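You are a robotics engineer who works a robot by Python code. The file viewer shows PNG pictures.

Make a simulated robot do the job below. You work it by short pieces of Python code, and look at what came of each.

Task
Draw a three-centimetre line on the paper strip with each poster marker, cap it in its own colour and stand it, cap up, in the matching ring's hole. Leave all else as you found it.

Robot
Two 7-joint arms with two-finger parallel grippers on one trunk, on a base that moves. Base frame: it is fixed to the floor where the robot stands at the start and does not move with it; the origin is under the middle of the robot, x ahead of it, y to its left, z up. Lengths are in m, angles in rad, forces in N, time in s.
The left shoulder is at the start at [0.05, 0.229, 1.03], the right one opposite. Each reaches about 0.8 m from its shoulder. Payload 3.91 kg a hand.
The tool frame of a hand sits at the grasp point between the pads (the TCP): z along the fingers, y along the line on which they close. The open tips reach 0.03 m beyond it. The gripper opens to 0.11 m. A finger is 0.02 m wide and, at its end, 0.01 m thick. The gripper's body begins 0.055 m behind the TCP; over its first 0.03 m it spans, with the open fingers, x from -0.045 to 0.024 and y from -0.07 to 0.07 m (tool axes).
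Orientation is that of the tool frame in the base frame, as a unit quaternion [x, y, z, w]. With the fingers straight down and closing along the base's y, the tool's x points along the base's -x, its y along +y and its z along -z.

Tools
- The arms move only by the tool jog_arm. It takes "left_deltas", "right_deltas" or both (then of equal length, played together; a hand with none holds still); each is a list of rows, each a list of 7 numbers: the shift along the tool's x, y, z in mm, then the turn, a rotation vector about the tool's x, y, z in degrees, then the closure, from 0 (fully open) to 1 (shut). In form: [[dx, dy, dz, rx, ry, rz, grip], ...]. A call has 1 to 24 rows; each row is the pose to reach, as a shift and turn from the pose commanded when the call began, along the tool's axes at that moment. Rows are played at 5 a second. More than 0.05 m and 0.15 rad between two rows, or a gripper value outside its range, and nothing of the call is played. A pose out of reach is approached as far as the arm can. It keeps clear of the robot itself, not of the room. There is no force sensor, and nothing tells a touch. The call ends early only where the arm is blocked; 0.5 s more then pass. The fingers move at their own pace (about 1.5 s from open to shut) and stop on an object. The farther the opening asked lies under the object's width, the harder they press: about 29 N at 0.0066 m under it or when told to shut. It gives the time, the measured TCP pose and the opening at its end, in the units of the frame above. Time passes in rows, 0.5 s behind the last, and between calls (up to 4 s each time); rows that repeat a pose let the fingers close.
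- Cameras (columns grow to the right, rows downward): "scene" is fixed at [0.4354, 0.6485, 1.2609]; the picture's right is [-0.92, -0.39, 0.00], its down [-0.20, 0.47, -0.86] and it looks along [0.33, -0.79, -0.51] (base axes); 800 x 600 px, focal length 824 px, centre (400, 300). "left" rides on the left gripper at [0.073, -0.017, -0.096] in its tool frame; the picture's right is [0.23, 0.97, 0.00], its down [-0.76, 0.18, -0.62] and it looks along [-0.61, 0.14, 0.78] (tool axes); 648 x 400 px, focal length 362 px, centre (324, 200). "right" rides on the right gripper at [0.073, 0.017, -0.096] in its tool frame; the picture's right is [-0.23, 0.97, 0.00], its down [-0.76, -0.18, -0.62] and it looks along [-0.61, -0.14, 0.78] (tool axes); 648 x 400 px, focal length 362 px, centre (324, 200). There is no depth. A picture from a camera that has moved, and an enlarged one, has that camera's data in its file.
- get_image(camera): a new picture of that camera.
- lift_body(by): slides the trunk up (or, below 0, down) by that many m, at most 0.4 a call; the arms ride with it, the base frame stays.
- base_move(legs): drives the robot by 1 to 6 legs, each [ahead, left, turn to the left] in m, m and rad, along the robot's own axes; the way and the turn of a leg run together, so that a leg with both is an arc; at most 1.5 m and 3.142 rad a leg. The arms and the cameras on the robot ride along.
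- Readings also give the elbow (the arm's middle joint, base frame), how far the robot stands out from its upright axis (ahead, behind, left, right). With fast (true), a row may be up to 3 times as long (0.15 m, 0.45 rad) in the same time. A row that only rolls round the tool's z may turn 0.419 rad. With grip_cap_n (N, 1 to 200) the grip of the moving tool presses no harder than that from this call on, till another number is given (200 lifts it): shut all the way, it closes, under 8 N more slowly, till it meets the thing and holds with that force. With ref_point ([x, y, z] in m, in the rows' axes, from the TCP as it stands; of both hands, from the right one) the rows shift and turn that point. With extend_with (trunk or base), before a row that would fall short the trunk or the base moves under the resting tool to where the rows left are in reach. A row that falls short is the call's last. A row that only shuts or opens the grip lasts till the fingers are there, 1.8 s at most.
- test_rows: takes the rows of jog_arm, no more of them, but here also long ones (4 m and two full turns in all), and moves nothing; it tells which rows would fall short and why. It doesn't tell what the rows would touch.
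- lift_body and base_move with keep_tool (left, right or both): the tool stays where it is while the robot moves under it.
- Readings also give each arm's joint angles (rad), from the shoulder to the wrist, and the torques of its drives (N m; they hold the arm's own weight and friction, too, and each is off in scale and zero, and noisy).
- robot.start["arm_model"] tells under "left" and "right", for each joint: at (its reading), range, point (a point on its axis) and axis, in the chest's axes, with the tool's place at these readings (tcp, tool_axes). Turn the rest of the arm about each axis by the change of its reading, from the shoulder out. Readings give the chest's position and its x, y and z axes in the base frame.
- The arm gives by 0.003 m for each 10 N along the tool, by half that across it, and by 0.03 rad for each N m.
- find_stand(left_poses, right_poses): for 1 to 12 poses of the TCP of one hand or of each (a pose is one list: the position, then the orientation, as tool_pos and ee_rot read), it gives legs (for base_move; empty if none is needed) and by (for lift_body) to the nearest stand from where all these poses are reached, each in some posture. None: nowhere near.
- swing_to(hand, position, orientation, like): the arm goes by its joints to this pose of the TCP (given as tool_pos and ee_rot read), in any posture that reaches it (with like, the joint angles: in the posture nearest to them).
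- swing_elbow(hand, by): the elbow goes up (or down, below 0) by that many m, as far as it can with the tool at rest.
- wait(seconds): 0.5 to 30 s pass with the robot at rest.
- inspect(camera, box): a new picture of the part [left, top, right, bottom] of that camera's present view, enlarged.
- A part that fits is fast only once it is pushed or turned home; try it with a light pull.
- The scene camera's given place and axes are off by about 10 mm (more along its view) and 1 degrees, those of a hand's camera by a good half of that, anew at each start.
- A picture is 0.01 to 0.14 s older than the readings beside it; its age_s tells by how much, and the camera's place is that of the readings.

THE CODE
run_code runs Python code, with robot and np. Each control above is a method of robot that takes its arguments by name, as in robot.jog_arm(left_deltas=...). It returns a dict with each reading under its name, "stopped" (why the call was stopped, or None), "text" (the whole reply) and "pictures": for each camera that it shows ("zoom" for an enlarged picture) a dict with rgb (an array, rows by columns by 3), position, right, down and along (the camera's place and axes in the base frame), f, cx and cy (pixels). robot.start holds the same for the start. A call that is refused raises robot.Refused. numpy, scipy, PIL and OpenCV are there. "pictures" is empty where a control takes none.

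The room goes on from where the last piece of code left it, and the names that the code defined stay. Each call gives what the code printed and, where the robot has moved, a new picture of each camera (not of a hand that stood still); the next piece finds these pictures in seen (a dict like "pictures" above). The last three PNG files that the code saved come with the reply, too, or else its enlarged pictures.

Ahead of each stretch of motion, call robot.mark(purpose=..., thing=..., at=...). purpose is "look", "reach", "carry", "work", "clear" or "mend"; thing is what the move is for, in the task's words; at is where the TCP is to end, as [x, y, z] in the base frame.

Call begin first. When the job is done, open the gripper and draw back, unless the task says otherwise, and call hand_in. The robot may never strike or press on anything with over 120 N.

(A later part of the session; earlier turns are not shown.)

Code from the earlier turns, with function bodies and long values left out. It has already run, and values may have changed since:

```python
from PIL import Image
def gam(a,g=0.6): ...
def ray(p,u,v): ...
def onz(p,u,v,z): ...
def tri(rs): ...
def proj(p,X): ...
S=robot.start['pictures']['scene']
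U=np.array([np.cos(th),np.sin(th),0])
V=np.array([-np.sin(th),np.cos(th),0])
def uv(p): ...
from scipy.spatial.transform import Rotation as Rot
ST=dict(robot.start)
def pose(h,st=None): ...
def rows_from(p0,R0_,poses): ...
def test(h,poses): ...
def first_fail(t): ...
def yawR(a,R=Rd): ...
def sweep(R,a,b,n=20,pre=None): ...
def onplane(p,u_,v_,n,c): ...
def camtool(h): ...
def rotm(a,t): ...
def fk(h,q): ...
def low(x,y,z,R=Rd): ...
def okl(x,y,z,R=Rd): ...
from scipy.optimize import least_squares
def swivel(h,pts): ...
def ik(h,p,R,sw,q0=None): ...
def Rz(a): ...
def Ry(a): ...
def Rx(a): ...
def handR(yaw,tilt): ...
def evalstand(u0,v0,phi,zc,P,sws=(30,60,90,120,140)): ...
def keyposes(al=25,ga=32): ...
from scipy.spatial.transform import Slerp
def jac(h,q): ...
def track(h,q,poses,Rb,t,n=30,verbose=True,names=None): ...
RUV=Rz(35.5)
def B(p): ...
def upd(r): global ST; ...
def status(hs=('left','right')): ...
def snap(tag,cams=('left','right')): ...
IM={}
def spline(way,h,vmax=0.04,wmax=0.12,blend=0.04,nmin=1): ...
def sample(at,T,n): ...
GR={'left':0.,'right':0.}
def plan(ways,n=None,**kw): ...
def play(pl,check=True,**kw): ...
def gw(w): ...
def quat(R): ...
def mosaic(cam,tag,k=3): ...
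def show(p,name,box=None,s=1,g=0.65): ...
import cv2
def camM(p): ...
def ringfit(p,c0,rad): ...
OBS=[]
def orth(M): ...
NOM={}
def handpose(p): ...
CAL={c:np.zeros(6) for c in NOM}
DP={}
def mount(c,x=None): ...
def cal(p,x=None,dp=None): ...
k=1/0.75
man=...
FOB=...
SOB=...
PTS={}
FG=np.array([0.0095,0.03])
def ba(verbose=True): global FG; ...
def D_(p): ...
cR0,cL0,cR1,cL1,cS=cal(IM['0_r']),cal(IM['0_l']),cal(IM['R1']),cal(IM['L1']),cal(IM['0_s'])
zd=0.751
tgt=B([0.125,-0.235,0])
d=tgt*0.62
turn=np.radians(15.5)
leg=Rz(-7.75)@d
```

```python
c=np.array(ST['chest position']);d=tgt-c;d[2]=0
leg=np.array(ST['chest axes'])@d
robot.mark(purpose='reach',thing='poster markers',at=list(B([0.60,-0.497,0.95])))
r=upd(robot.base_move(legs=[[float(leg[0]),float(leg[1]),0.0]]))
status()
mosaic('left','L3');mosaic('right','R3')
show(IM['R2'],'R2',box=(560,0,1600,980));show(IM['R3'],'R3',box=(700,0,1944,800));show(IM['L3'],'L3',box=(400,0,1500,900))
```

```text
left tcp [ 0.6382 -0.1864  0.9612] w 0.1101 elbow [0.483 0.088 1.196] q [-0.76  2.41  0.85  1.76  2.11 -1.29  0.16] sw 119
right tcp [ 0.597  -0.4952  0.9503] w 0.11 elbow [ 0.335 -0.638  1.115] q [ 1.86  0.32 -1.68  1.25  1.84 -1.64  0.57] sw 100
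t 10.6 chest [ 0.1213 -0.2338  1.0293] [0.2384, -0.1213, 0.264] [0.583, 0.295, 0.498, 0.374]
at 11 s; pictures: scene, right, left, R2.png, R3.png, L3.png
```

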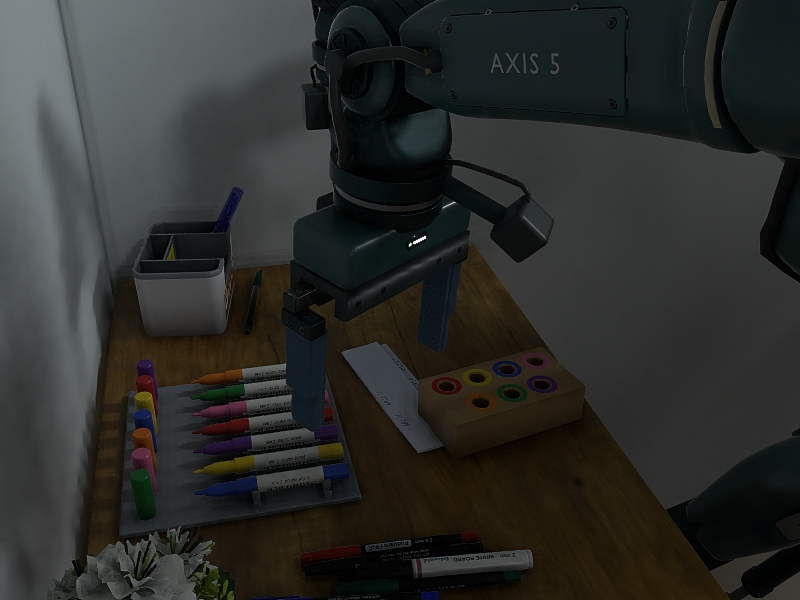

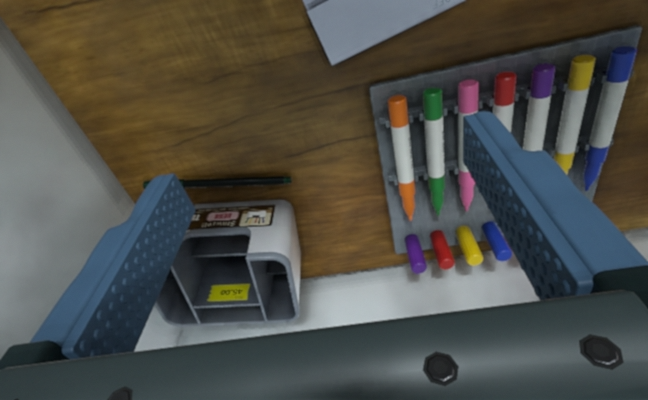

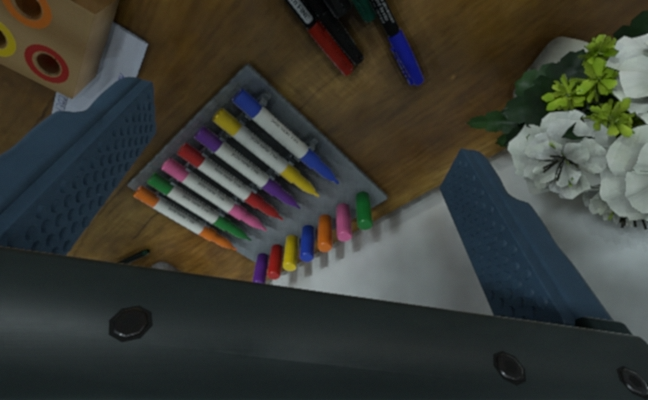

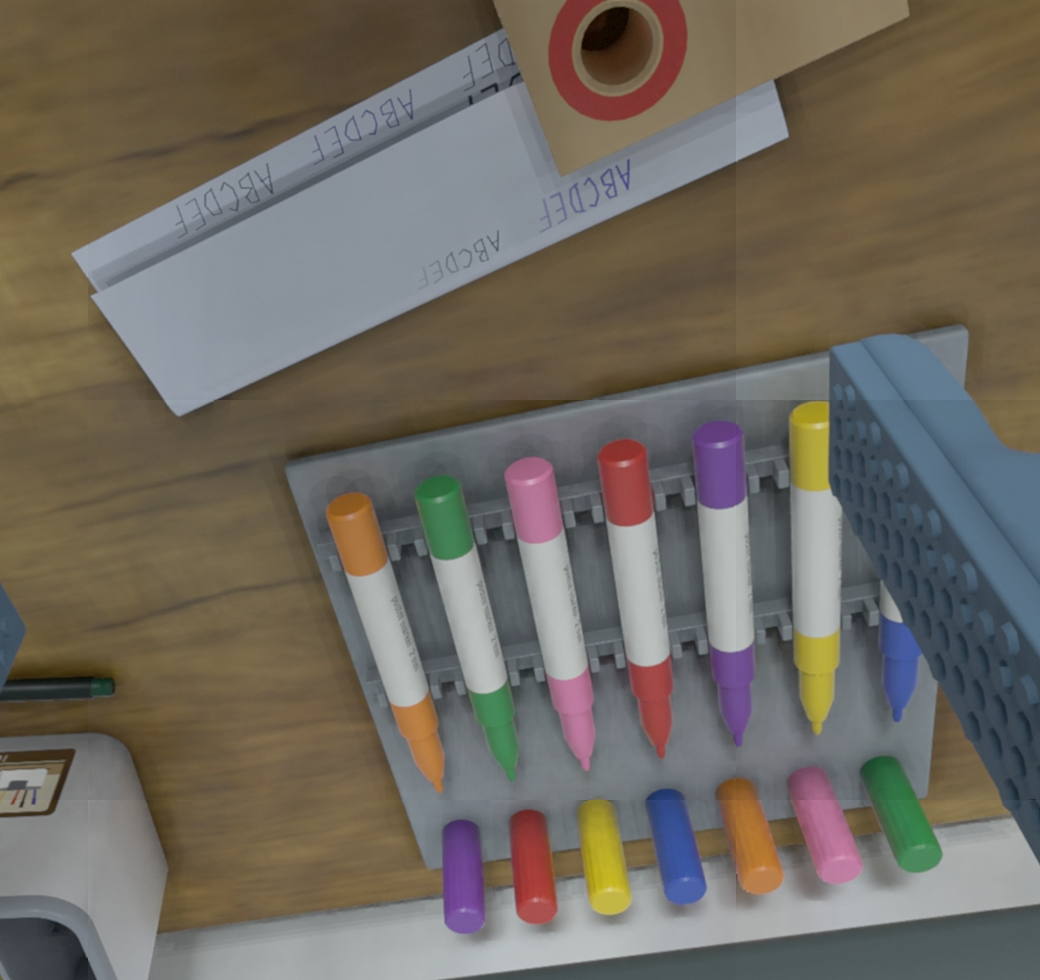

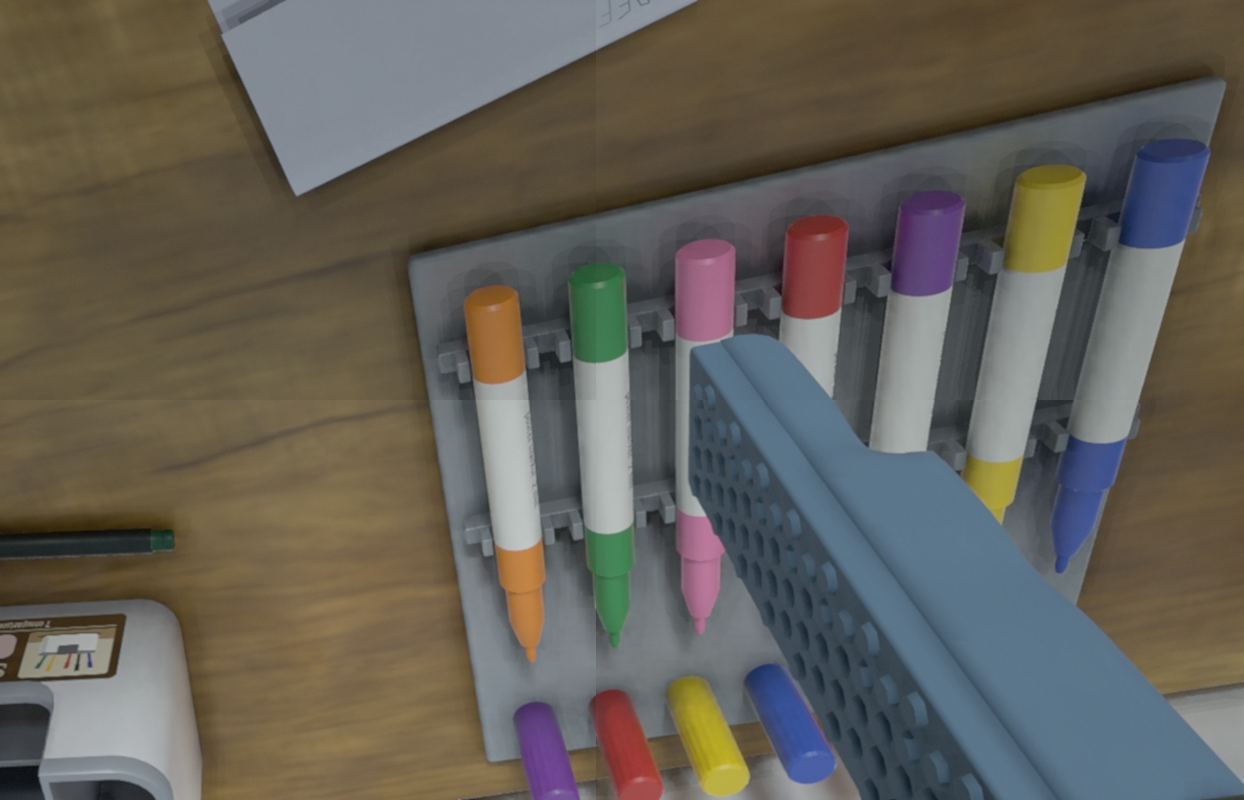

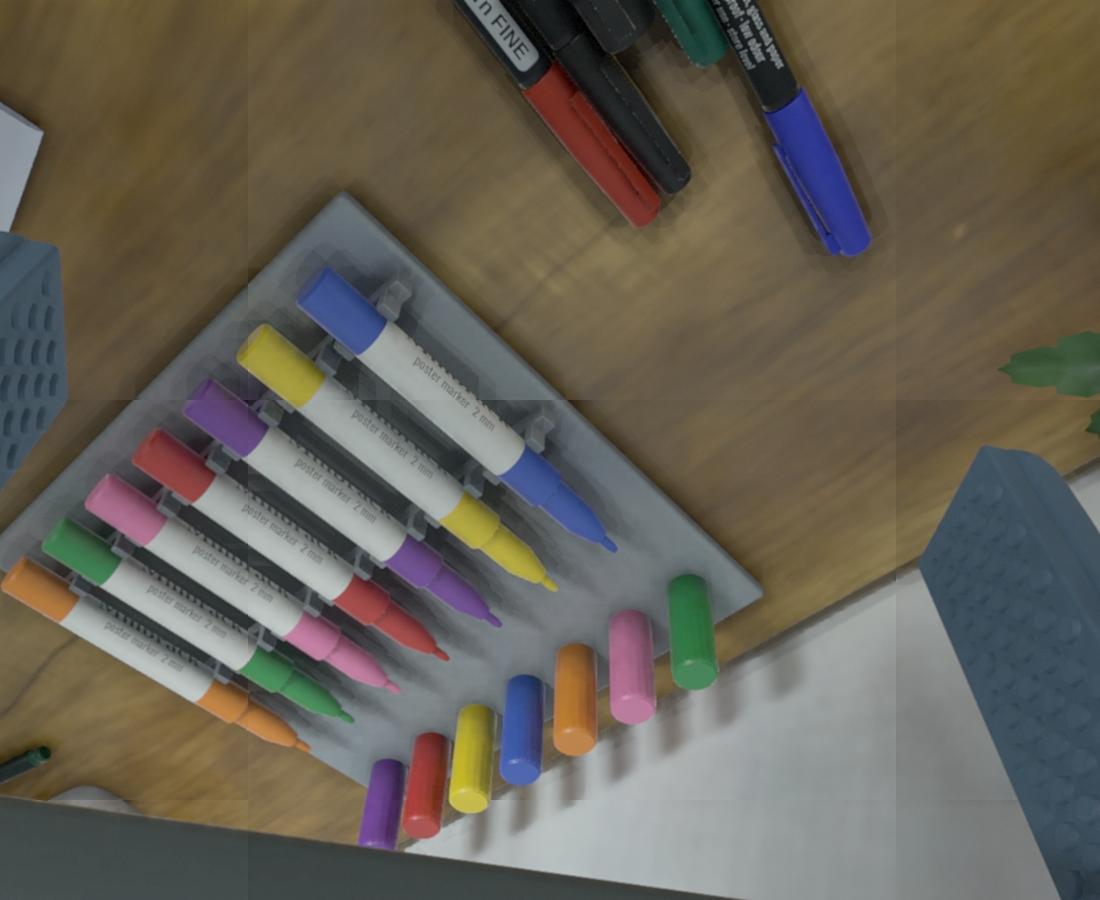

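```python
def add(t,d,off=(0,0),s=1.5,sc=1):
    for n,c in d.items(): OBS.append((t,n,np.array(c,float)/sc+off,3.0 if n[0]=='t' and n[1] in 'NF' else s))
OBS[:]=[(t,'cap_green' if n=='capG' else n,c,s) for t,n,c,s in OBS]
MK=['orange','green','pink','red','purple','yellow','blue'];CP=['purple','red','yellow','blue','orange','pink','green']
add('R2',dict(p1=(180,416),p2=(91,295),p3=(72,255),p4=(789,135),bA=(561,176),bD=(909,14),tNR=(286,465),tNL=(967,326),tFR=(427,868),tFL=(926,796)),(560,0))
add('R2',{'tip_'+n:c for n,c in zip(MK,[(441,790),(513,780),(587,769),(662,756),(739,744),(817,734),(897,720)])},(560,0),2.5)
add('R2',{'rear_'+n:c for n,c in zip(MK,[(350,506),(439,489),(529,471),(623,453),(719,435)])},(560,0))
add('R2',{'cap_'+n:c for n,c in zip(CP,[(464,919),(537,909),(611,900),(686,889),(762,878),(841,867),(921,856)])},(560,0))
add('R3',dict(p1=(297,195),p2=(222,35),tNR=(410,259),tNL=(1224,80),tFR=(487,761),tip_orange=(533,660),tip_green=(615,645),tip_pink=(700,631),tip_blue=(1060,570),cap_yellow=(729,780),cap_blue=(815,765)),(700,0),2)
add('R3',{'rear_'+n:c for n,c in zip(MK,[(492,296),(597,273),(705,250),(817,226),(931,202),(1050,176),(1173,149)])},(700,0))
add('L3',dict(p4=(43,132),tNL=(344,192),tFL=(761,594)),(400,0))
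add('L3',{'tip_'+n:c for n,c in zip(MK[::-1],[(615,550),(555,589),(501,625),(448,658),(400,692),(354,721),(310,750)])},(400,0),2)
add('L3',{'cap_'+n:c for n,c in zip(CP[::-1],[(696,674),(633,709),(574,741),(520,771),(469,800),(422,826)])},(400,0))
add('za',dict(tip_orange=(265,142),tip_green=(266,186),tip_pink=(269,232),tFR=(98,168),tFL=(71,561)))
add('zc',{'cap_'+n:c for n,c in zip(CP,[(319,58),(318,109),(316,162),(314,219),(311,279),(308,342)])})
for t,n,c in [('R2','red',(618+560,48)),('L3','red',(47*3,63*3))]:
    c2,rad,e=ringfit(IM[t],c,0.0152);print(c,c2,rad,e)
    if t=='L3': OBS.append((t,'ring_'+n,c2,0.7))
ba()
```

```text
(1178, 48) [1177.5376   48.0119] 0.015212255349947731 2.4741325333844932e-05
(141, 189) [141.3869 193.6079] 0.01526021853250365 3.315569218902484e-05
cost 34.8002603732726 175
[('R1', 'finger', array([1.4, 3.6])), ('R1', 'finger', array([-3. , -5.1])), ('L1', 'finger', array([-0.5,  3.7])), ('S2', 'sfinger', array([8.6, 3.8])), ('S2', 'sfinger', array([ 2.1, -3.6]))]
left [-0.0078  0.0059  0.006  -0.0014  0.0074  0.002 ] [0.0004 0.0004 0.0026 0.0023 0.0021 0.0016]
right [ 0.002   0.0028  0.0052  0.0037  0.0007 -0.0058] [0.0004 0.0005 0.0027 0.0026 0.0024 0.0018]
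scene [ 0.0107 -0.0169 -0.0043  0.0123  0.0132 -0.0088] [0.0015 0.0016 0.003  0.0025 0.0022 0.0018]
fg [0.0094 0.0272] [0.0002 0.0026]
{'L1': array([-0.1, -0.3, -0.1, -0. , -0.1, -0.6]), 'L3': array([ 0.1,  0.3, -0.1,  0.1,  0.2,  0.5]), 'R1': array([ 0.4, -0. ,  0.1, -0.2,  0. ,  0.2]), 'R2': array([-0.2, -0. ,  0.3,  0.6, -0.3, -0.2]), 'R3': array([-0. , -0. , -0.1, -0.2,  0.2, -0.2]), 'zr0': array([-0.1,  0.1, -0.1,  0. ,  0.2,  0.2])}
bA [ 0.558  -0.3723  0.7902]; bB [ 0.4195 -0.4027  0.791 ]; bB0 [ 0.42   -0.4029  0.7505]; bC [ 0.4031 -0.329   0.7904]; bC0 [ 0.4035 -0.3288  0.7513]; bD [ 0.5413 -0.2986  0.7907]; bD0 [ 0.5405 -0.2981  0.7519]; cap_blue [ 0.8136 -0.3632  0.7981]; cap_green [ 0.813  -0.2822  0.7978]; cap_orange [ 0.8136 -0.3367  0.7977]; cap_pink [ 0.8133 -0.3095  0.798 ]; cap_purple [ 0.8148 -0.445   0.7977]; cap_red [ 0.8143 -0.4175  0.7977]; cap_yellow [ 0.8139 -0.3901  0.7984]; dNR [ 0.3882 -0.7214  0.7492]; knot [ 0.4427 -0.2457  0.7507]; p1 [ 0.6143 -0.4903  0.7526]; p2 [ 0.5728 -0.4997  0.7559]; p3 [ 0.5624 -0.5023  0.7506]; p4 [ 0.5728 -0.3129  0.7528]; rear_green [ 0.6452 -0.4185  0.7702]; rear_orange [ 0.6453 -0.4453  0.7704]; rear_pink [ 0.645  -0.3918  0.7703]; rear_purple [ 0.6453 -0.3375  0.7695]; rear_red [ 0.645  -0.3646  0.7701]; ring_blue [ 0.468  -0.372   0.7911]; ring_green [ 0.4767 -0.3333  0.7911]; ring_orange [ 0.5099 -0.3259  0.791 ]; ring_pink [ 0.4348 -0.3794  0.7912]; ring_purple [ 0.4436 -0.3406  0.7911]; ring_red [ 0.5343 -0.3573  0.791 ]; ring_yellow [ 0.5011 -0.3647  0.791 ]; tFL [ 0.8347 -0.2641  0.7542]; tFR [ 0.8365 -0.4636  0.7543]; tNL [ 0.636  -0.265   0.7539]; tNR [ 0.6369 -0.464   0.7548]; tip_blue [ 0.7729 -0.2828  0.7697]; tip_green [ 0.7743 -0.4179  0.7695]; tip_orange [ 0.7743 -0.4447  0.7699]; tip_pink [ 0.7739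 -0.3908  0.7698]; tip_purple [ 0.7735 -0.3368  0.7696]; tip_red [ 0.7738 -0.3638  0.7693]; tip_yellow [ 0.7731 -0.3099  0.7699]; 
sd pt [0.0009 0.0007 0.0028]
at 11 s; pictures: none, as the robot has not moved
```

```python
def projN(c,P3):
    d=np.asarray(P3)-c['position'];z=d@c['along']
    return c['cx']+c['f']*(d@c['right'])/z, c['cy']+c['f']*(d@c['down'])/z
def sil(c,A,dirv,ss,rad,win=0.0025,sides=(-1,1)):
    """silhouette edges of a cylinder: rows (s, side, offset across, strength)"""
    img=cv2.GaussianBlur(c['rgb'].astype(np.float32),(0,0),0.8); lg=np.log(img+8); ch=lg-lg.mean(2,keepdims=True)*0.6
    out=[]
    for s in ss:
        X=A+dirv*s; n=np.cross(dirv,X-c['position']); n/=np.linalg.norm(n)
        for sd in sides:
            rs=sd*rad+np.linspace(-win,win,81); uu,vv=projN(c,X+np.outer(rs,n))
            if uu.min()<1 or vv.min()<1 or uu.max()>img.shape[1]-1 or vv.max()>img.shape[0]-1: continue
            sm=cv2.remap(ch,(uu-0.5)[None].astype(np.float32),(vv-0.5)[None].astype(np.float32),cv2.INTER_LINEAR)[0]
            g=np.linalg.norm(sm[4:]-sm[:-4],axis=1);k=np.argmax(g);w=np.clip(g-0.6*g[k],0,None)*(abs(np.arange(len(g))-k)<8)
            if w.sum()>0: out.append((s,sd,w@rs[2:-2]/w.sum(),g[k]))
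    return np.array(out)
def silsum(o):
    a,b=np.median(o[o[:,1]<0,2]),np.median(o[o[:,1]>0,2]);return round((a+b)/2*1000,2),round((b-a)*1000,2)
tips=np.array([PTS['tip_'+n] for n in MK]);rears=np.array([PTS['rear_'+n] for n in MK[:5]])
MD=(tips[:5]-rears).mean(0);MD[2]=0;MD/=np.linalg.norm(MD);print('marker dir',np.degrees(np.arctan2(MD[1],MD[0])),(tips[:5]-rears)@MD)
capsP=np.array([PTS['cap_'+n] for n in CP]);rd=capsP[-1]-capsP[0];print('row',np.degrees(np.arctan2(rd[1],rd[0]))-90,np.linalg.norm(rd)/6)
for t in('R2','R3','L3','za'):
    c=cal(IM[t])
    print(t,[silsum(sil(c,PTS['tip_'+n]-MD*0.129,MD,np.linspace(0.028,0.07,12),0.0073)) for n in ('orange','green','blue') if not(t=='R2' and n=='blue')])
for t in('R2','L3','zc'):
    c=cal(IM[t])
    print(t,[silsum(sil(c,PTS['cap_'+n],np.array([0,0,-1.]),np.linspace(0.004,0.035,12),0.008)) for n in (('green','pink','orange') if t!='zc' else ('green',))])
c=cal(IM['zm']);A=PTS['tip_blue']-MD*0.129
im=gam(c['rgb']).copy()
for s in np.arange(0,0.135,0.005):
    x,y=proj(c,A+MD*s);cv2.circle(im,(int(x),int(y)),3 if round(s*1000)%20==0 else 1,(255,255,0),-1)
Image.fromarray(im).save('m.png')
print('collar',silsum(sil(c,A,MD,np.linspace(0.097,0.106,6),0.006,0.0015)),'nib',silsum(sil(c,A,MD,np.linspace(0.123,0.126,6),0.0017,0.001)))
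z=robot.inspect(camera='scene',box=[260,270,370,440])['pictures']['zoom'];z['cam']='scene';IM['zf2']=z;show(z,'zf',g=0.5)
print(z['f'],z['cx'],z['cy'])
```

```text
marker dir 35.83503650519018 [0.129  0.1291 0.1289 0.1288 0.1282]
row 36.153945992399926 0.0271340432549908
R2 [(np.float64(-0.44), np.float64(14.34)), (np.float64(-0.33), np.float64(14.39))]
R3 [(np.float64(-0.31), np.float64(14.36)), (np.float64(0.0), np.float64(14.46)), (np.float64(0.28), np.float64(14.42))]
L3 [(np.float64(-0.68), np.float64(14.71)), (np.float64(-0.83), np.float64(14.67)), (np.float64(-0.8), np.float64(14.22))]
za [(np.float64(0.79), np.float64(15.67)), (np.float64(0.78), np.float64(16.04)), (np.float64(-1.06), np.float64(12.35))]
R2 [(np.float64(0.71), np.float64(14.94)), (np.float64(0.39), np.float64(16.12)), (np.float64(-0.02), np.float64(14.28))]
L3 [(np.float64(0.3), np.float64(14.64)), (np.float64(0.25), np.float64(16.27)), (np.float64(0.52), np.float64(15.37))]
zc [(np.float64(-0.27), np.float64(15.17))]
collar (np.float64(-0.06), np.float64(10.76)) nib (np.float64(0.21), np.float64(3.06))
2909.1 700.0 105.9
at 11 s; pictures: m.png, zf.png
```

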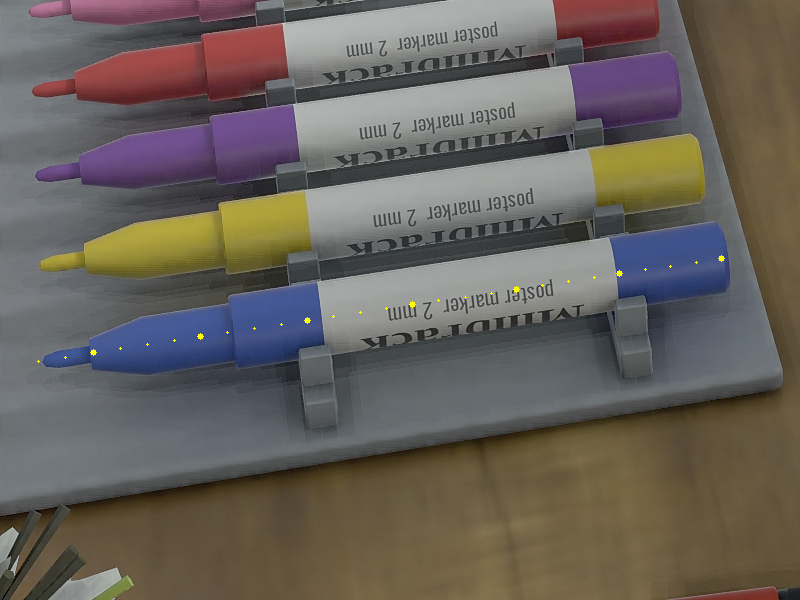

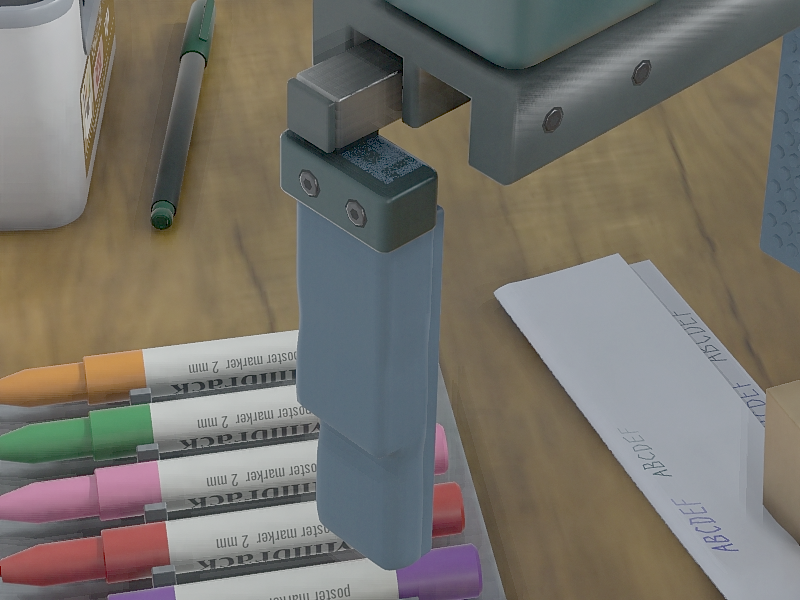

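```python
def toolcam(p):
    t,Rm=mount(p['cam']);return dict(position=t,right=Rm[:,0],down=Rm[:,1],along=Rm[:,2],f=p['f'],cx=p['cx'],cy=p['cy'],rgb=p['rgb'])
ex=np.array([1.,0,0]);ey=np.array([0,1.,0]);ez=np.array([0,0,1.])
c=toolcam(IM['R3'])
for px in [(691,349),(722,340),(745,335),(775,341),(800,365),(835,410),(868,448),(925,451),(965,483),(1010,535),(1070,595),(1150,690)]:
    print(px,(onplane(c,px[0]+700,px[1],ex,0.009)-[0,0.055,0])*1000)
c=toolcam(IM['L1'])
for px in [(459,250),(420,237),(385,229),(350,245),(300,287),(258,331),(172,334),(100,385),(0,465)]:
    print(px,(onplane(c,*px,ex,0.009)+[0,0.055,0])*1000)
cL3=cal(IM['L3']);cL2=cal(IM['L2'])
print('leaf',D_(tri([ray(cL3,470*3,123*3),ray(cL2,405*3,208*3)])[0]),'flower',D_(tri([ray(cL3,507*3,150*3),ray(cL2,425*3,240*3)])[0]),D_(tri([ray(cL3,547*3,92*3),ray(cL1,1672,672)])[0]))
RB=np.array(ST['chest axes']).T;TB=np.array(ST['chest position'])
print(np.degrees(np.arctan2(RB[1,0],RB[0,0])))
```

```text
(691, 349) [ 9.      0.5178 28.315 ]
(722, 340) [ 9.      4.2555 28.9829]
(745, 335) [ 9.      6.8989 29.081 ]
(775, 341) [ 9.      9.3247 26.3037]
(800, 365) [ 9.      9.789  19.9678]
(835, 410) [9.     9.5598 9.7763]
(868, 448) [9.     9.6661 2.0628]
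(925, 451) [ 9.     13.9538 -0.1102]
(965, 483) [ 9.     14.7506 -6.0865]
(1010, 535) [  9.      14.5312 -14.2694]
(1070, 595) [  9.      14.8273 -22.6338]
(1150, 690) [  9.      14.3568 -33.4818]
(459, 250) [ 9.     -0.1457 27.4803]
(420, 237) [ 9.     -4.6318 28.6122]
(385, 229) [ 9.     -8.3173 28.7306]
(350, 245) [ 9.     -9.6305 23.203 ]
(300, 287) [ 9.     -9.6298 12.1614]
(258, 331) [ 9.     -8.922   2.6011]
(172, 334) [  9.     -14.3673  -0.6884]
(100, 385) [  9.     -14.6727 -10.2853]
(0, 465) [  9.     -14.3863 -22.3536]
leaf [ 0.771  -0.1502  0.8004] flower [ 0.7705 -0.1379  0.8471] [ 0.7448 -0.1042  0.8474]
15.41492373260885
at 11 s; pictures: none, as the robot has not moved
```

```python
ZT=0.029   # fingertip along tool z
def HR(yaw,tilt): return handR(35.8+yaw,tilt)      # yaw in the tray's frame
GA=30
def cap_grasp(n,yaw=-57,ga=GA,depth=0.021,t=0.002):
    R=HR(yaw,ga); f=Rz(35.8+yaw)@ex
    tip=PTS['cap_'+n].copy();tip[2]=0.798-depth;tip+=f*t
    return tip-R[:,2]*ZT,R
for n in('green','blue','purple'):
    p,R=cap_grasp(n)
    print(n,test('left',[(p-R[:,2]*0.08,R,0.7),(p,R,0.7)]))
    for sw in (70,90,110):
        print([(q.round(2),round(er,4),round(m,2)) for q,er,m in ik('left',RB.T@(p-TB),RB.T@R,sw)][1])
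def jpath(h,q0,q1,n=11):
    for s in np.linspace(0,1,n):
        q=np.array(q0)*(1-s)+np.array(q1)*s;p,R,pts,_=fk(h,q)
        print(round(s,2),'tcp',D_(RB@p+TB).round(3),'wrist',D_(RB@pts[5]+TB).round(2),'elbow',D_(RB@pts[3]+TB).round(2),'z',D_(RB@R[:,2]).round(2))
p,R=cap_grasp('green');pp=p-R[:,2]*0.06+[0,0,0.1]
q1=ik('left',RB.T@(pp-TB),RB.T@R,100)[1][0];print(q1)
jpath('left',ST['left_joint angles'],q1)
```

```text
green left hand would fall short: row 2 (row 2: joint 1, 2 at its end (1 is at the shoulder); short by 0.053 m and 0.0 rad; another posture of the arm reaches the last pose; with extend_with the robot looks for a place from which the rows are in reach)
(array([ 1.23,  0.57, -1.14,  1.15,  1.29, -1.14, -0.16]), 0.0, 0.87)
(array([ 1.45,  0.61, -1.56,  1.15,  1.57, -0.95, -0.13]), 0.0, 1.0)
(array([ 1.67,  0.58, -1.98,  1.15,  1.89, -0.76, -0.17]), 0.0, 0.58)
blue left hand would fall short: row 1, 2 (row 1: joint 1, 2 at its end (1 is at the shoulder); short by 0.058 m and 0.105 rad; another posture of the arm reaches the last pose; with extend_with the robot looks for a place from which the rows are in reach)
(array([ 1.3 ,  0.34, -1.21,  0.92,  1.27, -1.11, -0.12]), 0.0, 0.74)
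(array([ 1.46,  0.37, -1.58,  0.92,  1.57, -0.95, -0.1 ]), 0.0, 0.77)
(array([ 1.62,  0.34, -1.95,  0.92,  1.9 , -0.79, -0.13]), 0.0, 0.62)
purple left hand would fall short: row 1, 2 (row 1: joint 1, 2 at its end (1 is at the shoulder); short by 0.147 m and 0.227 rad; another posture of the arm reaches the last pose; with extend_with the robot looks for a place from which the rows are in reach)
(array([ 1.4 , -0.  , -1.25,  0.44,  1.34, -1.04, -0.26]), 0.0, 0.4)
(array([ 1.47,  0.01, -1.59,  0.44,  1.67, -0.96, -0.25]), 0.0, 0.4)
(array([ 1.54, -0.01, -1.93,  0.44,  2.03, -0.88, -0.28]), 0.0, 0.39)
[ 1.889   0.6948 -1.8182  1.2651  1.8676 -1.0855 -0.107 ]
0.0 tcp [ 0.637 -0.185  0.96 ] wrist [ 0.63 -0.17  1.15] elbow [0.48 0.09 1.2 ] z [ 0.05 -0.07 -1.  ]
0.1 tcp [ 0.684 -0.081  0.998] wrist [ 0.65 -0.06  1.18] elbow [0.43 0.15 1.2 ] z [ 0.19 -0.11 -0.98]
0.2 tcp [0.702 0.015 1.008] wrist [0.65 0.05 1.19] elbow [0.39 0.2  1.17] z [ 0.27 -0.18 -0.95]
0.3 tcp [0.706 0.082 0.986] wrist [0.65 0.13 1.16] elbow [0.36 0.23 1.13] z [ 0.32 -0.27 -0.91]
0.4 tcp [0.711 0.106 0.943] wrist [0.65 0.18 1.11] elbow [0.36 0.25 1.08] z [ 0.33 -0.39 -0.86]
0.5 tcp [0.724 0.083 0.897] wrist [0.67 0.18 1.05] elbow [0.37 0.25 1.03] z [ 0.31 -0.5  -0.81]
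0.6 tcp [0.743 0.023 0.866] wrist [0.7  0.14 1.01] elbow [0.41 0.23 0.99] z [ 0.25 -0.6  -0.76]
0.7 tcp [ 0.761 -0.057  0.859] wrist [0.73 0.06 1.  ] elbow [0.45 0.19 0.98] z [ 0.18 -0.64 -0.75]
0.8 tcp [ 0.772 -0.138  0.874] wrist [ 0.75 -0.02  1.02] elbow [0.5  0.15 1.  ] z [ 0.14 -0.62 -0.77]
0.9 tcp [ 0.78  -0.205  0.906] wrist [ 0.75 -0.1   1.06] elbow [0.53 0.1  1.04] z [ 0.16 -0.55 -0.82]
1.0 tcp [ 0.79  -0.247  0.954] wrist [ 0.74 -0.17  1.12] elbow [0.53 0.05 1.1 ] z [ 0.27 -0.42 -0.87]
at 11 s; pictures: scene
```

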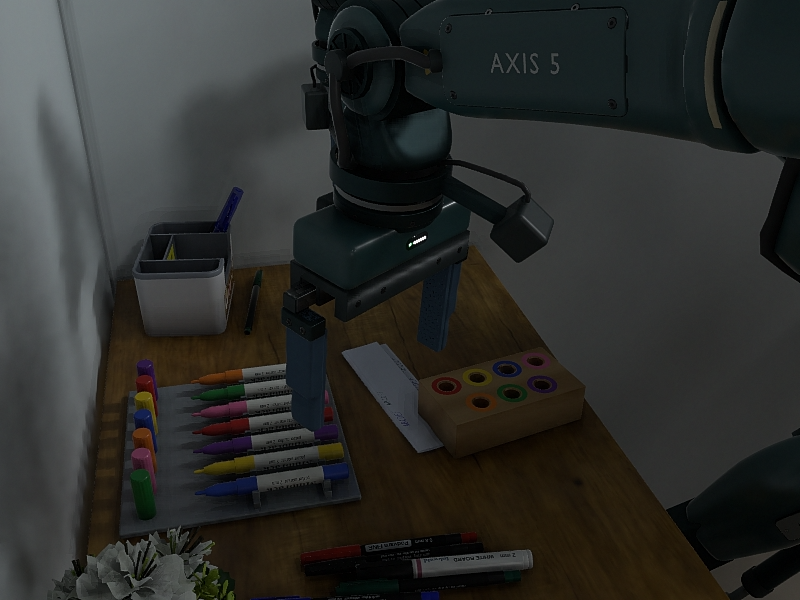

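```python
from scipy.optimize import minimize
q0=np.array(ST['left_joint angles']);pg,Rg=cap_grasp('green');pp=pg-Rg[:,2]*0.06
def cost(q1,v=False):
    Ps=[];Zs=[]
    for s in np.linspace(0,1,13):
        p,R,pts,_=fk('left',q0*(1-s)+q1*s);Ps.append(D_(RB@p+TB));Zs.append(R[:,2])
    Ps=np.array(Ps);a,b=Ps[0],Ps[-1];t=np.clip((Ps-a)@(b-a)/((b-a)@(b-a)),0,1)
    dev=np.linalg.norm(Ps-(a+np.outer(t,b-a)),axis=1).max();sink=min(a[2],b[2])-Ps[:,2].min()
    L=np.linalg.norm(np.diff(Ps,axis=0),axis=1).sum()+np.linalg.norm(b-D_(pp))
    ang=np.linalg.norm(Rot.from_matrix((RB@R).T@Rg).as_rotvec())
    pen=max(0,dev-0.16)+max(0,sink-0.02)+max(0,0.96-Ps[1:,2].min())+max(0,Ps[:,0].max()-0.68)+max(0,swivel('left',pts)-110)*0.01
    if v: print(L,dev,sink,ang,pen,swivel('left',pts))
    return L+0.15*ang+20*pen
s=minimize(cost,[1.8,1.1,-1.6,2.1,1.9,-1.2,0.],method='Powell',bounds=[(1.3,2.4),(0.6,1.2),(-2.1,-1),(1,2.35),(1,2.6),(-1.8,-0.6),(-1.5,1.5)],options=dict(maxfev=2500))
print(s.x);cost(s.x,True);jpath('left',q0,s.x);qL1=s.x
```

```text
[ 1.9698  1.0264 -1.4899  2.3499  2.5772 -1.2     0.45  ]
0.9642599648353707 0.15999972689249828 0.0 0.8709922985112576 0.0 90.89471263187686
0.0 tcp [ 0.637 -0.185  0.96 ] wrist [ 0.63 -0.17  1.15] elbow [0.48 0.09 1.2 ] z [ 0.05 -0.07 -1.  ]
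0.1 tcp [ 0.641 -0.114  0.992] wrist [ 0.62 -0.09  1.18] elbow [0.43 0.14 1.21] z [ 0.1  -0.12 -0.99]
0.2 tcp [ 0.629 -0.061  1.006] wrist [ 0.61 -0.02  1.19] elbow [0.39 0.19 1.19] z [ 0.12 -0.22 -0.97]
0.3 tcp [ 0.609 -0.035  1.006] wrist [0.59 0.03 1.18] elbow [0.35 0.22 1.16] z [ 0.12 -0.37 -0.92]
0.4 tcp [ 0.588 -0.039  0.999] wrist [0.57 0.06 1.16] elbow [0.34 0.25 1.12] z [ 0.08 -0.53 -0.84]
0.5 tcp [ 0.565 -0.067  0.996] wrist [0.57 0.06 1.14] elbow [0.35 0.26 1.07] z [-0.   -0.67 -0.74]
0.6 tcp [ 0.537 -0.109  1.001] wrist [0.56 0.03 1.12] elbow [0.37 0.25 1.04] z [-0.13 -0.76 -0.64]
0.7 tcp [ 0.499 -0.155  1.012] wrist [ 0.55 -0.01  1.12] elbow [0.4  0.23 1.02] z [-0.28 -0.77 -0.57]
0.8 tcp [ 0.452 -0.193  1.023] wrist [ 0.53 -0.06  1.13] elbow [0.44 0.21 1.03] z [-0.42 -0.7  -0.57]
0.9 tcp [ 0.401 -0.217  1.025] wrist [ 0.5  -0.11  1.14] elbow [0.47 0.18 1.05] z [-0.53 -0.57 -0.63]
1.0 tcp [ 0.357 -0.223  1.014] wrist [ 0.46 -0.15  1.15] elbow [0.49 0.15 1.1 ] z [-0.56 -0.4  -0.73]
at 11 s; pictures: none, as the robot has not moved
```

```python
best=None
for u_ in(0.54,0.58,0.62):
  for v_ in(-0.12,-0.08,-0.04,0.0,0.04):
    for z_ in(1.0,1.05):
      for yw,tl in((-57,20),(-40,10)):
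        R=HR(yw,tl);p=B([u_,v_,z_])
        q,er,m=ik('left',RB.T@(p-TB),RB.T@R,95,np.array([1.9,1.1,-1.6,2.0,2,-1.2,0.]))[0]
        if er>1e-4 or m<0.1 or q[1]>1.3: continue
        c_=cost(q)
        if best is None or c_<best[0]: best=(c_,q,p,R,(u_,v_,z_,yw,tl))
print(best[0],best[1],best[4]);cost(best[1],True);jpath('left',q0,best[1])
```

```text
0.8936168403586064 [ 2.7394  1.2297 -2.2733  2.2034  2.     -1.569   0.5325] (0.54, -0.08, 1.0, -40, 10)
0.8250446260771453 0.15858731299134282 0.0 0.4571480952097406 0.0 94.99999999954882
0.0 tcp [ 0.637 -0.185  0.96 ] wrist [ 0.63 -0.17  1.15] elbow [0.48 0.09 1.2 ] z [ 0.05 -0.07 -1.  ]
0.1 tcp [ 0.653 -0.084  1.005] wrist [ 0.62 -0.08  1.19] elbow [0.42 0.14 1.22] z [ 0.17 -0.02 -0.99]
0.2 tcp [ 0.641 -0.     1.025] wrist [0.6  0.01 1.21] elbow [0.36 0.19 1.21] z [ 0.21 -0.04 -0.98]
0.3 tcp [0.619 0.052 1.018] wrist [0.58 0.08 1.2 ] elbow [0.32 0.23 1.17] z [ 0.22 -0.13 -0.97]
0.4 tcp [0.601 0.065 0.994] wrist [0.56 0.11 1.17] elbow [0.3  0.25 1.12] z [ 0.2  -0.26 -0.95]
0.5 tcp [0.59  0.045 0.972] wrist [0.56 0.12 1.15] elbow [0.31 0.26 1.08] z [ 0.15 -0.38 -0.91]
0.6 tcp [0.582 0.003 0.961] wrist [0.57 0.09 1.13] elbow [0.33 0.26 1.05] z [ 0.09 -0.46 -0.88]
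0.7 tcp [ 0.573 -0.041  0.963] wrist [0.57 0.05 1.13] elbow [0.37 0.25 1.04] z [ 0.03 -0.47 -0.88]
0.8 tcp [ 0.56  -0.075  0.972] wrist [0.56 0.   1.15] elbow [0.4  0.24 1.05] z [ 0.01 -0.4  -0.92]
0.9 tcp [ 0.548 -0.09   0.985] wrist [ 0.54 -0.04  1.17] elbow [0.41 0.22 1.09] z [ 0.05 -0.27 -0.96]
1.0 tcp [ 0.54 -0.08  1.  ] wrist [ 0.51 -0.06  1.19] elbow [0.4  0.21 1.13] z [ 0.13 -0.11 -0.98]
at 11 s; pictures: none, as the robot has not moved
```

```python
_,q,p,R,_=best
pg,Rg=cap_grasp('green')
robot.mark(purpose='reach',thing='green cap',at=list(pg))
try:
    r=upd(robot.swing_to(hand='left',position=list(map(float,p)),orientation=quat(R),like=list(map(float,q))))
    status(('left',))
    if not r.get('stopped') and ST['left_joint angles'][1]<1.5:
        pre=pg-Rg[:,2]*0.04
        r=play(plan({'left':[(pre-Rg[:,2]*0.03+B([-0.02,-0.01,0.04]),Rg,gw(0.03)),(pre,Rg,gw(0.028))]}))
        status()
        mosaic('left','L4');show(IM['L4'],'L4',box=(400,0,1500,900))
except robot.Refused as e: print('refused',e)
```

```text
left tcp [ 0.5406 -0.0805  0.9998] w 0.1101 elbow [0.408 0.214 1.121] q [ 2.63  1.26 -2.16  2.21  1.98 -1.61  0.55] sw 92
t 17.5 chest [ 0.1245 -0.234   1.031 ] [0.2389, -0.1216, 0.264] [0.583, 0.295, 0.587, 0.374]
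left tcp [ 0.7972 -0.255   0.8376] w 0.0289 elbow [0.544 0.04  1.073] q [ 1.77  0.65 -2.01  1.27  1.87 -0.8  -0.11] sw 110
right tcp [ 0.5971 -0.4956  0.9505] w 0.11 elbow [ 0.336 -0.642  1.119] q [ 1.87  0.32 -1.7   1.25  1.84 -1.63  0.57] sw 101
t 20.2 chest [ 0.1223 -0.2353  1.0307] [0.2388, -0.1216, 0.264] [0.674, 0.295, 0.474, 0.374]
at 20 s; pictures: scene, left, L4.png
```

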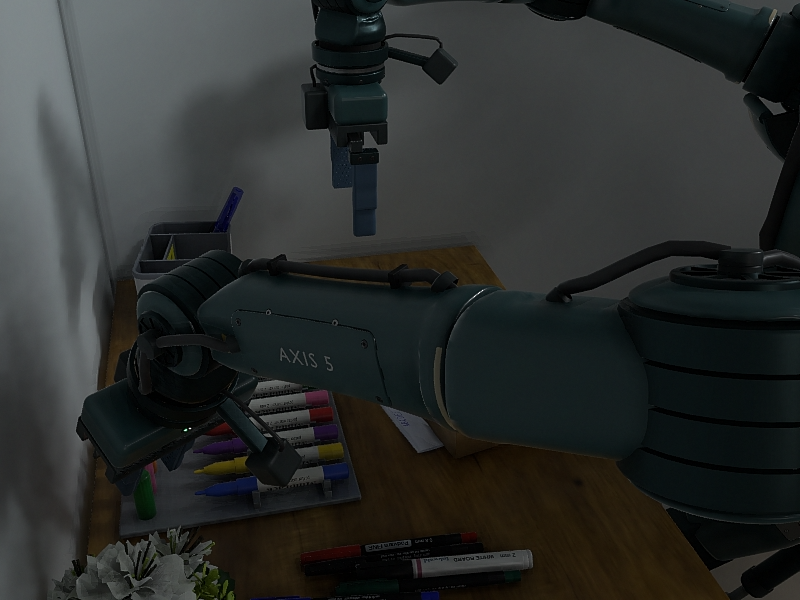

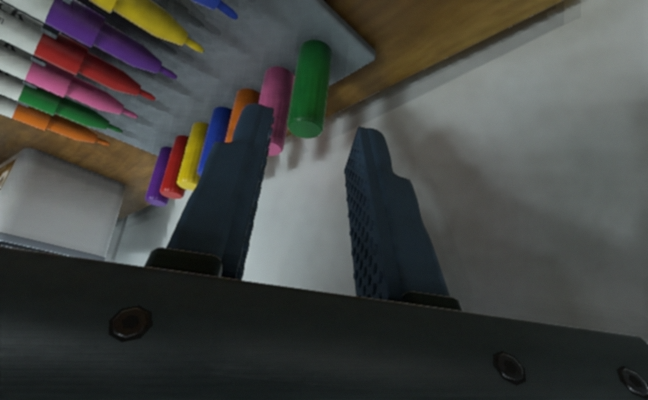

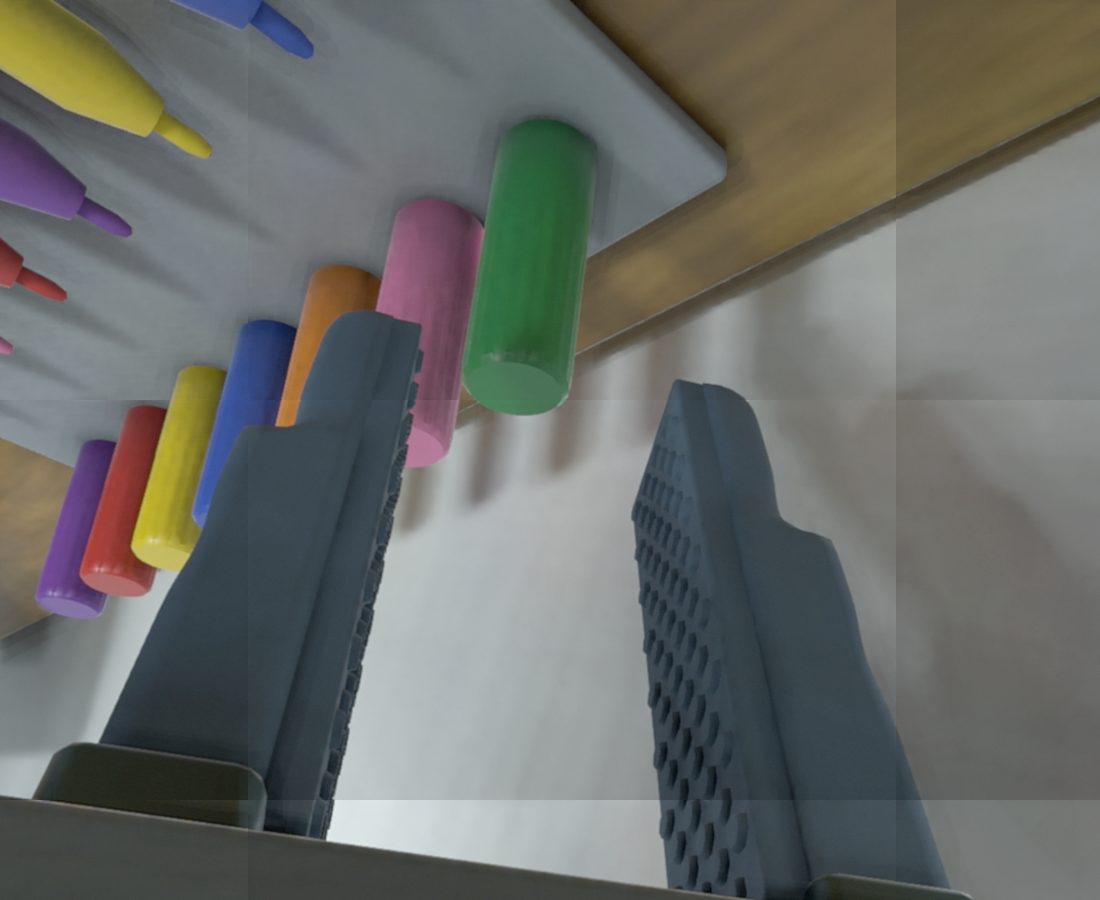

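```python
add('L4',dict(cap_green=(518,388),cap_purple=(68,607),cap_red=(115,585),tip_blue=(311,54),tip_yellow=(210,154),tip_purple=(131,233),tip_red=(66,298),tFL=(727,160)),(400,0),2)
FOB+=[('L4','left',1,-1,(821,323)),('L4','left',1,1,(1075,380)),('L4','left',-1,1,(1032,512))]
import inspect as _i
FG=np.r_[FG,0.0003]
def ba(verbose=True,pts=True):
    global FG
    names=sorted({o[1] for o in OBS}); ims=sorted({o[0] for o in OBS if IM[o[0]]['cam']!='scene'}|{o[1] for o in SOB})
    names=[n for n in names if sum(o[1]==n for o in OBS)>1]
    for n in names:
        if n not in PTS: PTS[n]=tri([ray(cal(IM[o[0]]),*o[2]) for o in OBS if o[1]==n])[0]
    cs=['left','right','scene']
    x0=np.r_[np.concatenate([CAL[c] for c in cs]),FG,np.concatenate([DP.get(i,np.zeros(6)) for i in ims]),np.concatenate([PTS[n] for n in names])]
    def unpack(x):
        C={c:x[6*i:6*i+6] for i,c in enumerate(cs)};fg=x[18:21]
        D={m:x[21+6*i:27+6*i] for i,m in enumerate(ims)};o=21+6*len(ims)
        return C,fg,D,{n:x[o+3*i:o+3*i+3] for i,n in enumerate(names)}
    def res(x,lab=None):
        C,fg,D,Pn=unpack(x);r=[];cc={}
        def cam(t):
            if t not in cc: cc[t]=cal(IM[t],C[IM[t]['cam']],D.get(t))
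            return cc[t]
        for t,n,c,s in OBS:
            if n in Pn:
                e=proj(cam(t),Pn[n])-c;r.append(e/s)
                if lab is not None: lab.append((t,n,e))
        for t,h,sx,sy,c in FOB:
            tt,Rm=mount(h,C[h]);p=IM[t]
            e=proj(dict(position=tt,right=Rm[:,0],down=Rm[:,1],along=Rm[:,2],f=p['f'],cx=p['cx'],cy=p['cy']),(sx*fg[0],sy*(p['st'][h+'_width']/2+fg[2]),fg[1]))-c;r.append(e/3)
            if lab is not None: lab.append((t,'finger',e))
        for t,th_,sx,sy,c in SOB:
            p=IM[th_];cal(p);p0,R=p['hp'];d=D[th_]
            X=p0+d[:3]+Rot.from_rotvec(d[3:]).as_matrix()@R@np.array([sx*fg[0],sy*(p['st'][p['cam']+'_width']/2+fg[2]),fg[1]])
            e=proj(cam(t),X)-c;r.append(e/4)
            if lab is not None: lab.append((t,'sfinger',e))
        for c in cs: r.append(C[c]/(np.r_[[0.012]*3,[0.017]*3] if c=='scene' else np.r_[[0.006]*3,[0.01]*3]))
        r.append((fg-[0.0095,0.029,0.0003])/[0.001,0.002,0.0005])
        for d in D.values(): r.append(d/np.r_[[0.0004]*3,[0.0008]*3])
        return np.concatenate(r)
    s=least_squares(res,x0,loss='soft_l1',f_scale=2,x_scale=0.001,max_nfev=25)
    C,fg,D,Pn=unpack(s.x);CAL.update(C);DP.update(D);PTS.update(Pn);FG=fg
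    sd=np.sqrt(np.diag(np.linalg.inv(s.jac.T@s.jac)))
    if verbose:
        lab=[];res(s.x,lab)
        print('cost',s.cost,len(s.fun)-len(s.x));print([(t,n,e.round(1)) for t,n,e in lab if np.linalg.norm(e)>3.5])
        for i,c in enumerate(cs): print(c,C[c],sd[6*i:6*i+6])
        print('fg',fg,sd[18:21]);print({m:(d*1000).round(1) for m,d in D.items()})
        for n in (names if pts is True else pts): print(n,RUV.T@PTS[n],end='; ')
        print('\nsd pt',sd[-3:])
ba(pts=['cap_green','cap_purple','tip_green','rear_green','ring_green','p1','p2','p3','knot','tFL'])
c=cal(IM['L4'],dp=DP['L4']);print(silsum(sil(c,PTS['cap_green'],-ez,np.linspace(0.004,0.035,12),0.008,0.0015)))
p0,R=IM['L4']['hp'];print('cap top in tool',R.T@(PTS['cap_green']-p0-DP['L4'][:3]), 'cmd err',R.T@(pre-p0))
```

```text
cost 42.2086471489187 197
[('R2', 'tFL', array([-0.4, -4.5])), ('L3', 'tFL', array([ 1.6, -4.1])), ('L4', 'tFL', array([-0.3,  5.4])), ('R1', 'finger', array([0.1, 3.6])), ('R1', 'finger', array([-2.4, -5.5])), ('L1', 'finger', array([-1.5,  4.3])), ('L4', 'finger', array([3.5, 2.9])), ('S2', 'sfinger', array([6.1, 5.4])), ('S2', 'sfinger', array([ 0.7, -4.4])), ('S2', 'sfinger', array([-3.8,  1.1]))]
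left [-0.0071  0.0056  0.007  -0.0015  0.0086  0.0023] [0.0004 0.0003 0.0013 0.002  0.0018 0.0016]
right [ 0.0027  0.003   0.0064  0.0029  0.0012 -0.0057] [0.0004 0.0005 0.0014 0.0024 0.0024 0.0018]
scene [ 0.0102 -0.0159 -0.0056  0.0129  0.0133 -0.0085] [0.0015 0.0016 0.002  0.0026 0.0022 0.0014]
fg [0.0096 0.0294 0.0006] [0.0001 0.0013 0.0002]
{'L1': array([-0.2, -0.4, -0. , -0.2, -0.1, -0.7]), 'L3': array([0.1, 0.4, 0. , 0.1, 0. , 0.6]), 'L4': array([ 0.1, -0.4, -0.2,  0.1,  0.1,  0. ]), 'R1': array([ 0.4,  0. ,  0.2, -0.2, -0. ,  0.1]), 'R2': array([-0.1,  0.2,  0.4,  0.7, -0.3, -0.1]), 'R3': array([ 0.1,  0.2, -0. , -0. ,  0.1, -0.2]), 'zr0': array([-0.2,  0. , -0.3, -0.1,  0.4,  0.1])}
cap_green [ 0.8135 -0.2816  0.797 ]; cap_purple [ 0.8147 -0.4446  0.7968]; tip_green [ 0.7743 -0.4174  0.7684]; rear_green [ 0.645  -0.4181  0.7691]; ring_green [ 0.4765 -0.3328  0.7898]; p1 [ 0.6142 -0.49    0.7514]; p2 [ 0.5726 -0.4994  0.7547]; p3 [ 0.5622 -0.502   0.7494]; knot [ 0.4425 -0.2452  0.7494]; tFL [ 0.8343 -0.263   0.7519]; 
sd pt [0.0008 0.0005 0.0013]
(np.float64(0.25), np.float64(15.78))
cap top in tool [-0.0067 -0.0016  0.051 ] cmd err [ 0.0013 -0.0022  0.0007]
at 20 s; pictures: none, as the robot has not moved
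```

```python
def best_pose(tag):
    p0,R=IM[tag]['hp'];d=DP.get(tag,np.zeros(6));return p0+d[:3],Rot.from_rotvec(d[3:]).as_matrix()@R
CMD={'left':best_pose('L4'),'right':best_pose('R3')}
PAIRS={'left':[],'right':[]}
def meas(h):
    r=upd(robot.get_image(camera=h));p=dict(r['pictures'][h]);p['cam']=h;p['st']=dict(ST);return handpose(p)
def err(h,log=True):
    p,R=meas(h);pc,Rc=CMD[h]
    if log: PAIRS[h].append((pc,Rc,p,R))
    e=np.r_[Rc.T@(p-pc)*1000,Rot.from_matrix(Rc.T@R).as_rotvec()*1000];print(h,'meas-cmd (tool; mm, mrad)',e.round(1));return e
def spline(way,h,vmax=0.04,wmax=0.12,blend=0.04):
    p0,R0_=CMD[h]; W=[(p0,R0_,GR[h])]+[(np.array(w[0],float),w[1],w[2]) for w in way]
    slow=[w[3] if len(w)>3 else 1 for w in way]
    seg=[k*max(np.linalg.norm(b[0]-a[0])/vmax,np.linalg.norm(Rot.from_matrix(a[1].T@b[1]).as_rotvec())/wmax,1e-3) for a,b,k in zip(W,W[1:],slow)]
    T=np.r_[0,np.cumsum(seg)]
    sl=Slerp(T,Rot.from_matrix([w[1] for w in W]))
    PP=np.array([w[0] for w in W]);GG=np.array([w[2] for w in W])
    def at(t):
        d=max(0,min(blend/vmax,t,T[-1]-t)); ts=np.clip(t+np.linspace(-d,d,7),0,T[-1])
        return np.array([np.interp(ts,T,PP[:,i]).mean() for i in range(3)]),sl(ts).mean().as_matrix(),float(np.interp(t,T,GG))
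    return at,T[-1]
def play(pl,check=True,**kw):
    n=len(next(iter(pl.values()))); k=int(np.ceil(n/24)); idx=np.array_split(np.arange(n),k)
    for ii in idx:
        args={h+'_deltas':rows_from(*CMD[h],[ps[i] for i in ii]) for h,ps in pl.items()}
        if check:
            t=robot.test_rows(**args)['text']
            if 'short' in t: raise RuntimeError('NOT PLAYED '+t)
        r=upd(robot.jog_arm(**args,**kw))
        for h,ps in pl.items(): GR[h]=ps[ii[-1]][2];CMD[h]=(ps[ii[-1]][0].copy(),ps[ii[-1]][1].copy())
        if r.get('stopped'): raise RuntimeError('stopped '+r['text'])
    return r
def line(a,b,n,g):
    (p0,R0_),(p1,R1)=a,b;dv=Rot.from_matrix(R0_.T@R1).as_rotvec()
    return [(p0+(p1-p0)*k/n,R0_@Rot.from_rotvec(dv*k/n).as_matrix(),g) for k in range(1,n+1)]
def cap_grasp(n,yaw=-57,ga=GA,depth=0.021,t=0.002):
    R=HR(yaw,ga); f=Rz(35.8+yaw)@ex
    tip=PTS['cap_'+n].copy();tip[2]=0.797-depth;tip+=f*t
    return tip-R[:,2]*ZT,R
pg,Rg=cap_grasp('green');g=GR['left']
rows=[(pg-Rg[:,2]*d,Rg,g) for d in(0.03,0.017,0.006,0,0)]+[(pg,Rg,1.)]
r=play({'left':rows});err('left');status(('left',))
mosaic('left','L5');show(IM['L5'],'L5',box=(600,0,1300,700))
```

```text
left meas-cmd (tool; mm, mrad) [ 0.4 -1.3 -1.5  0.6 -6.2  0. ]
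left tcp [ 0.8053 -0.2712  0.8016] w 0.0149 elbow [0.551 0.014 1.052] q [ 1.68  0.58 -2.01  1.17  1.91 -0.74 -0.17] sw 111
t 21.8 chest [ 0.1223 -0.2353  1.0309] [0.2388, -0.1216, 0.264] [0.683, 0.295, 0.456, 0.374]
at 22 s; pictures: scene, left, L5.png
```

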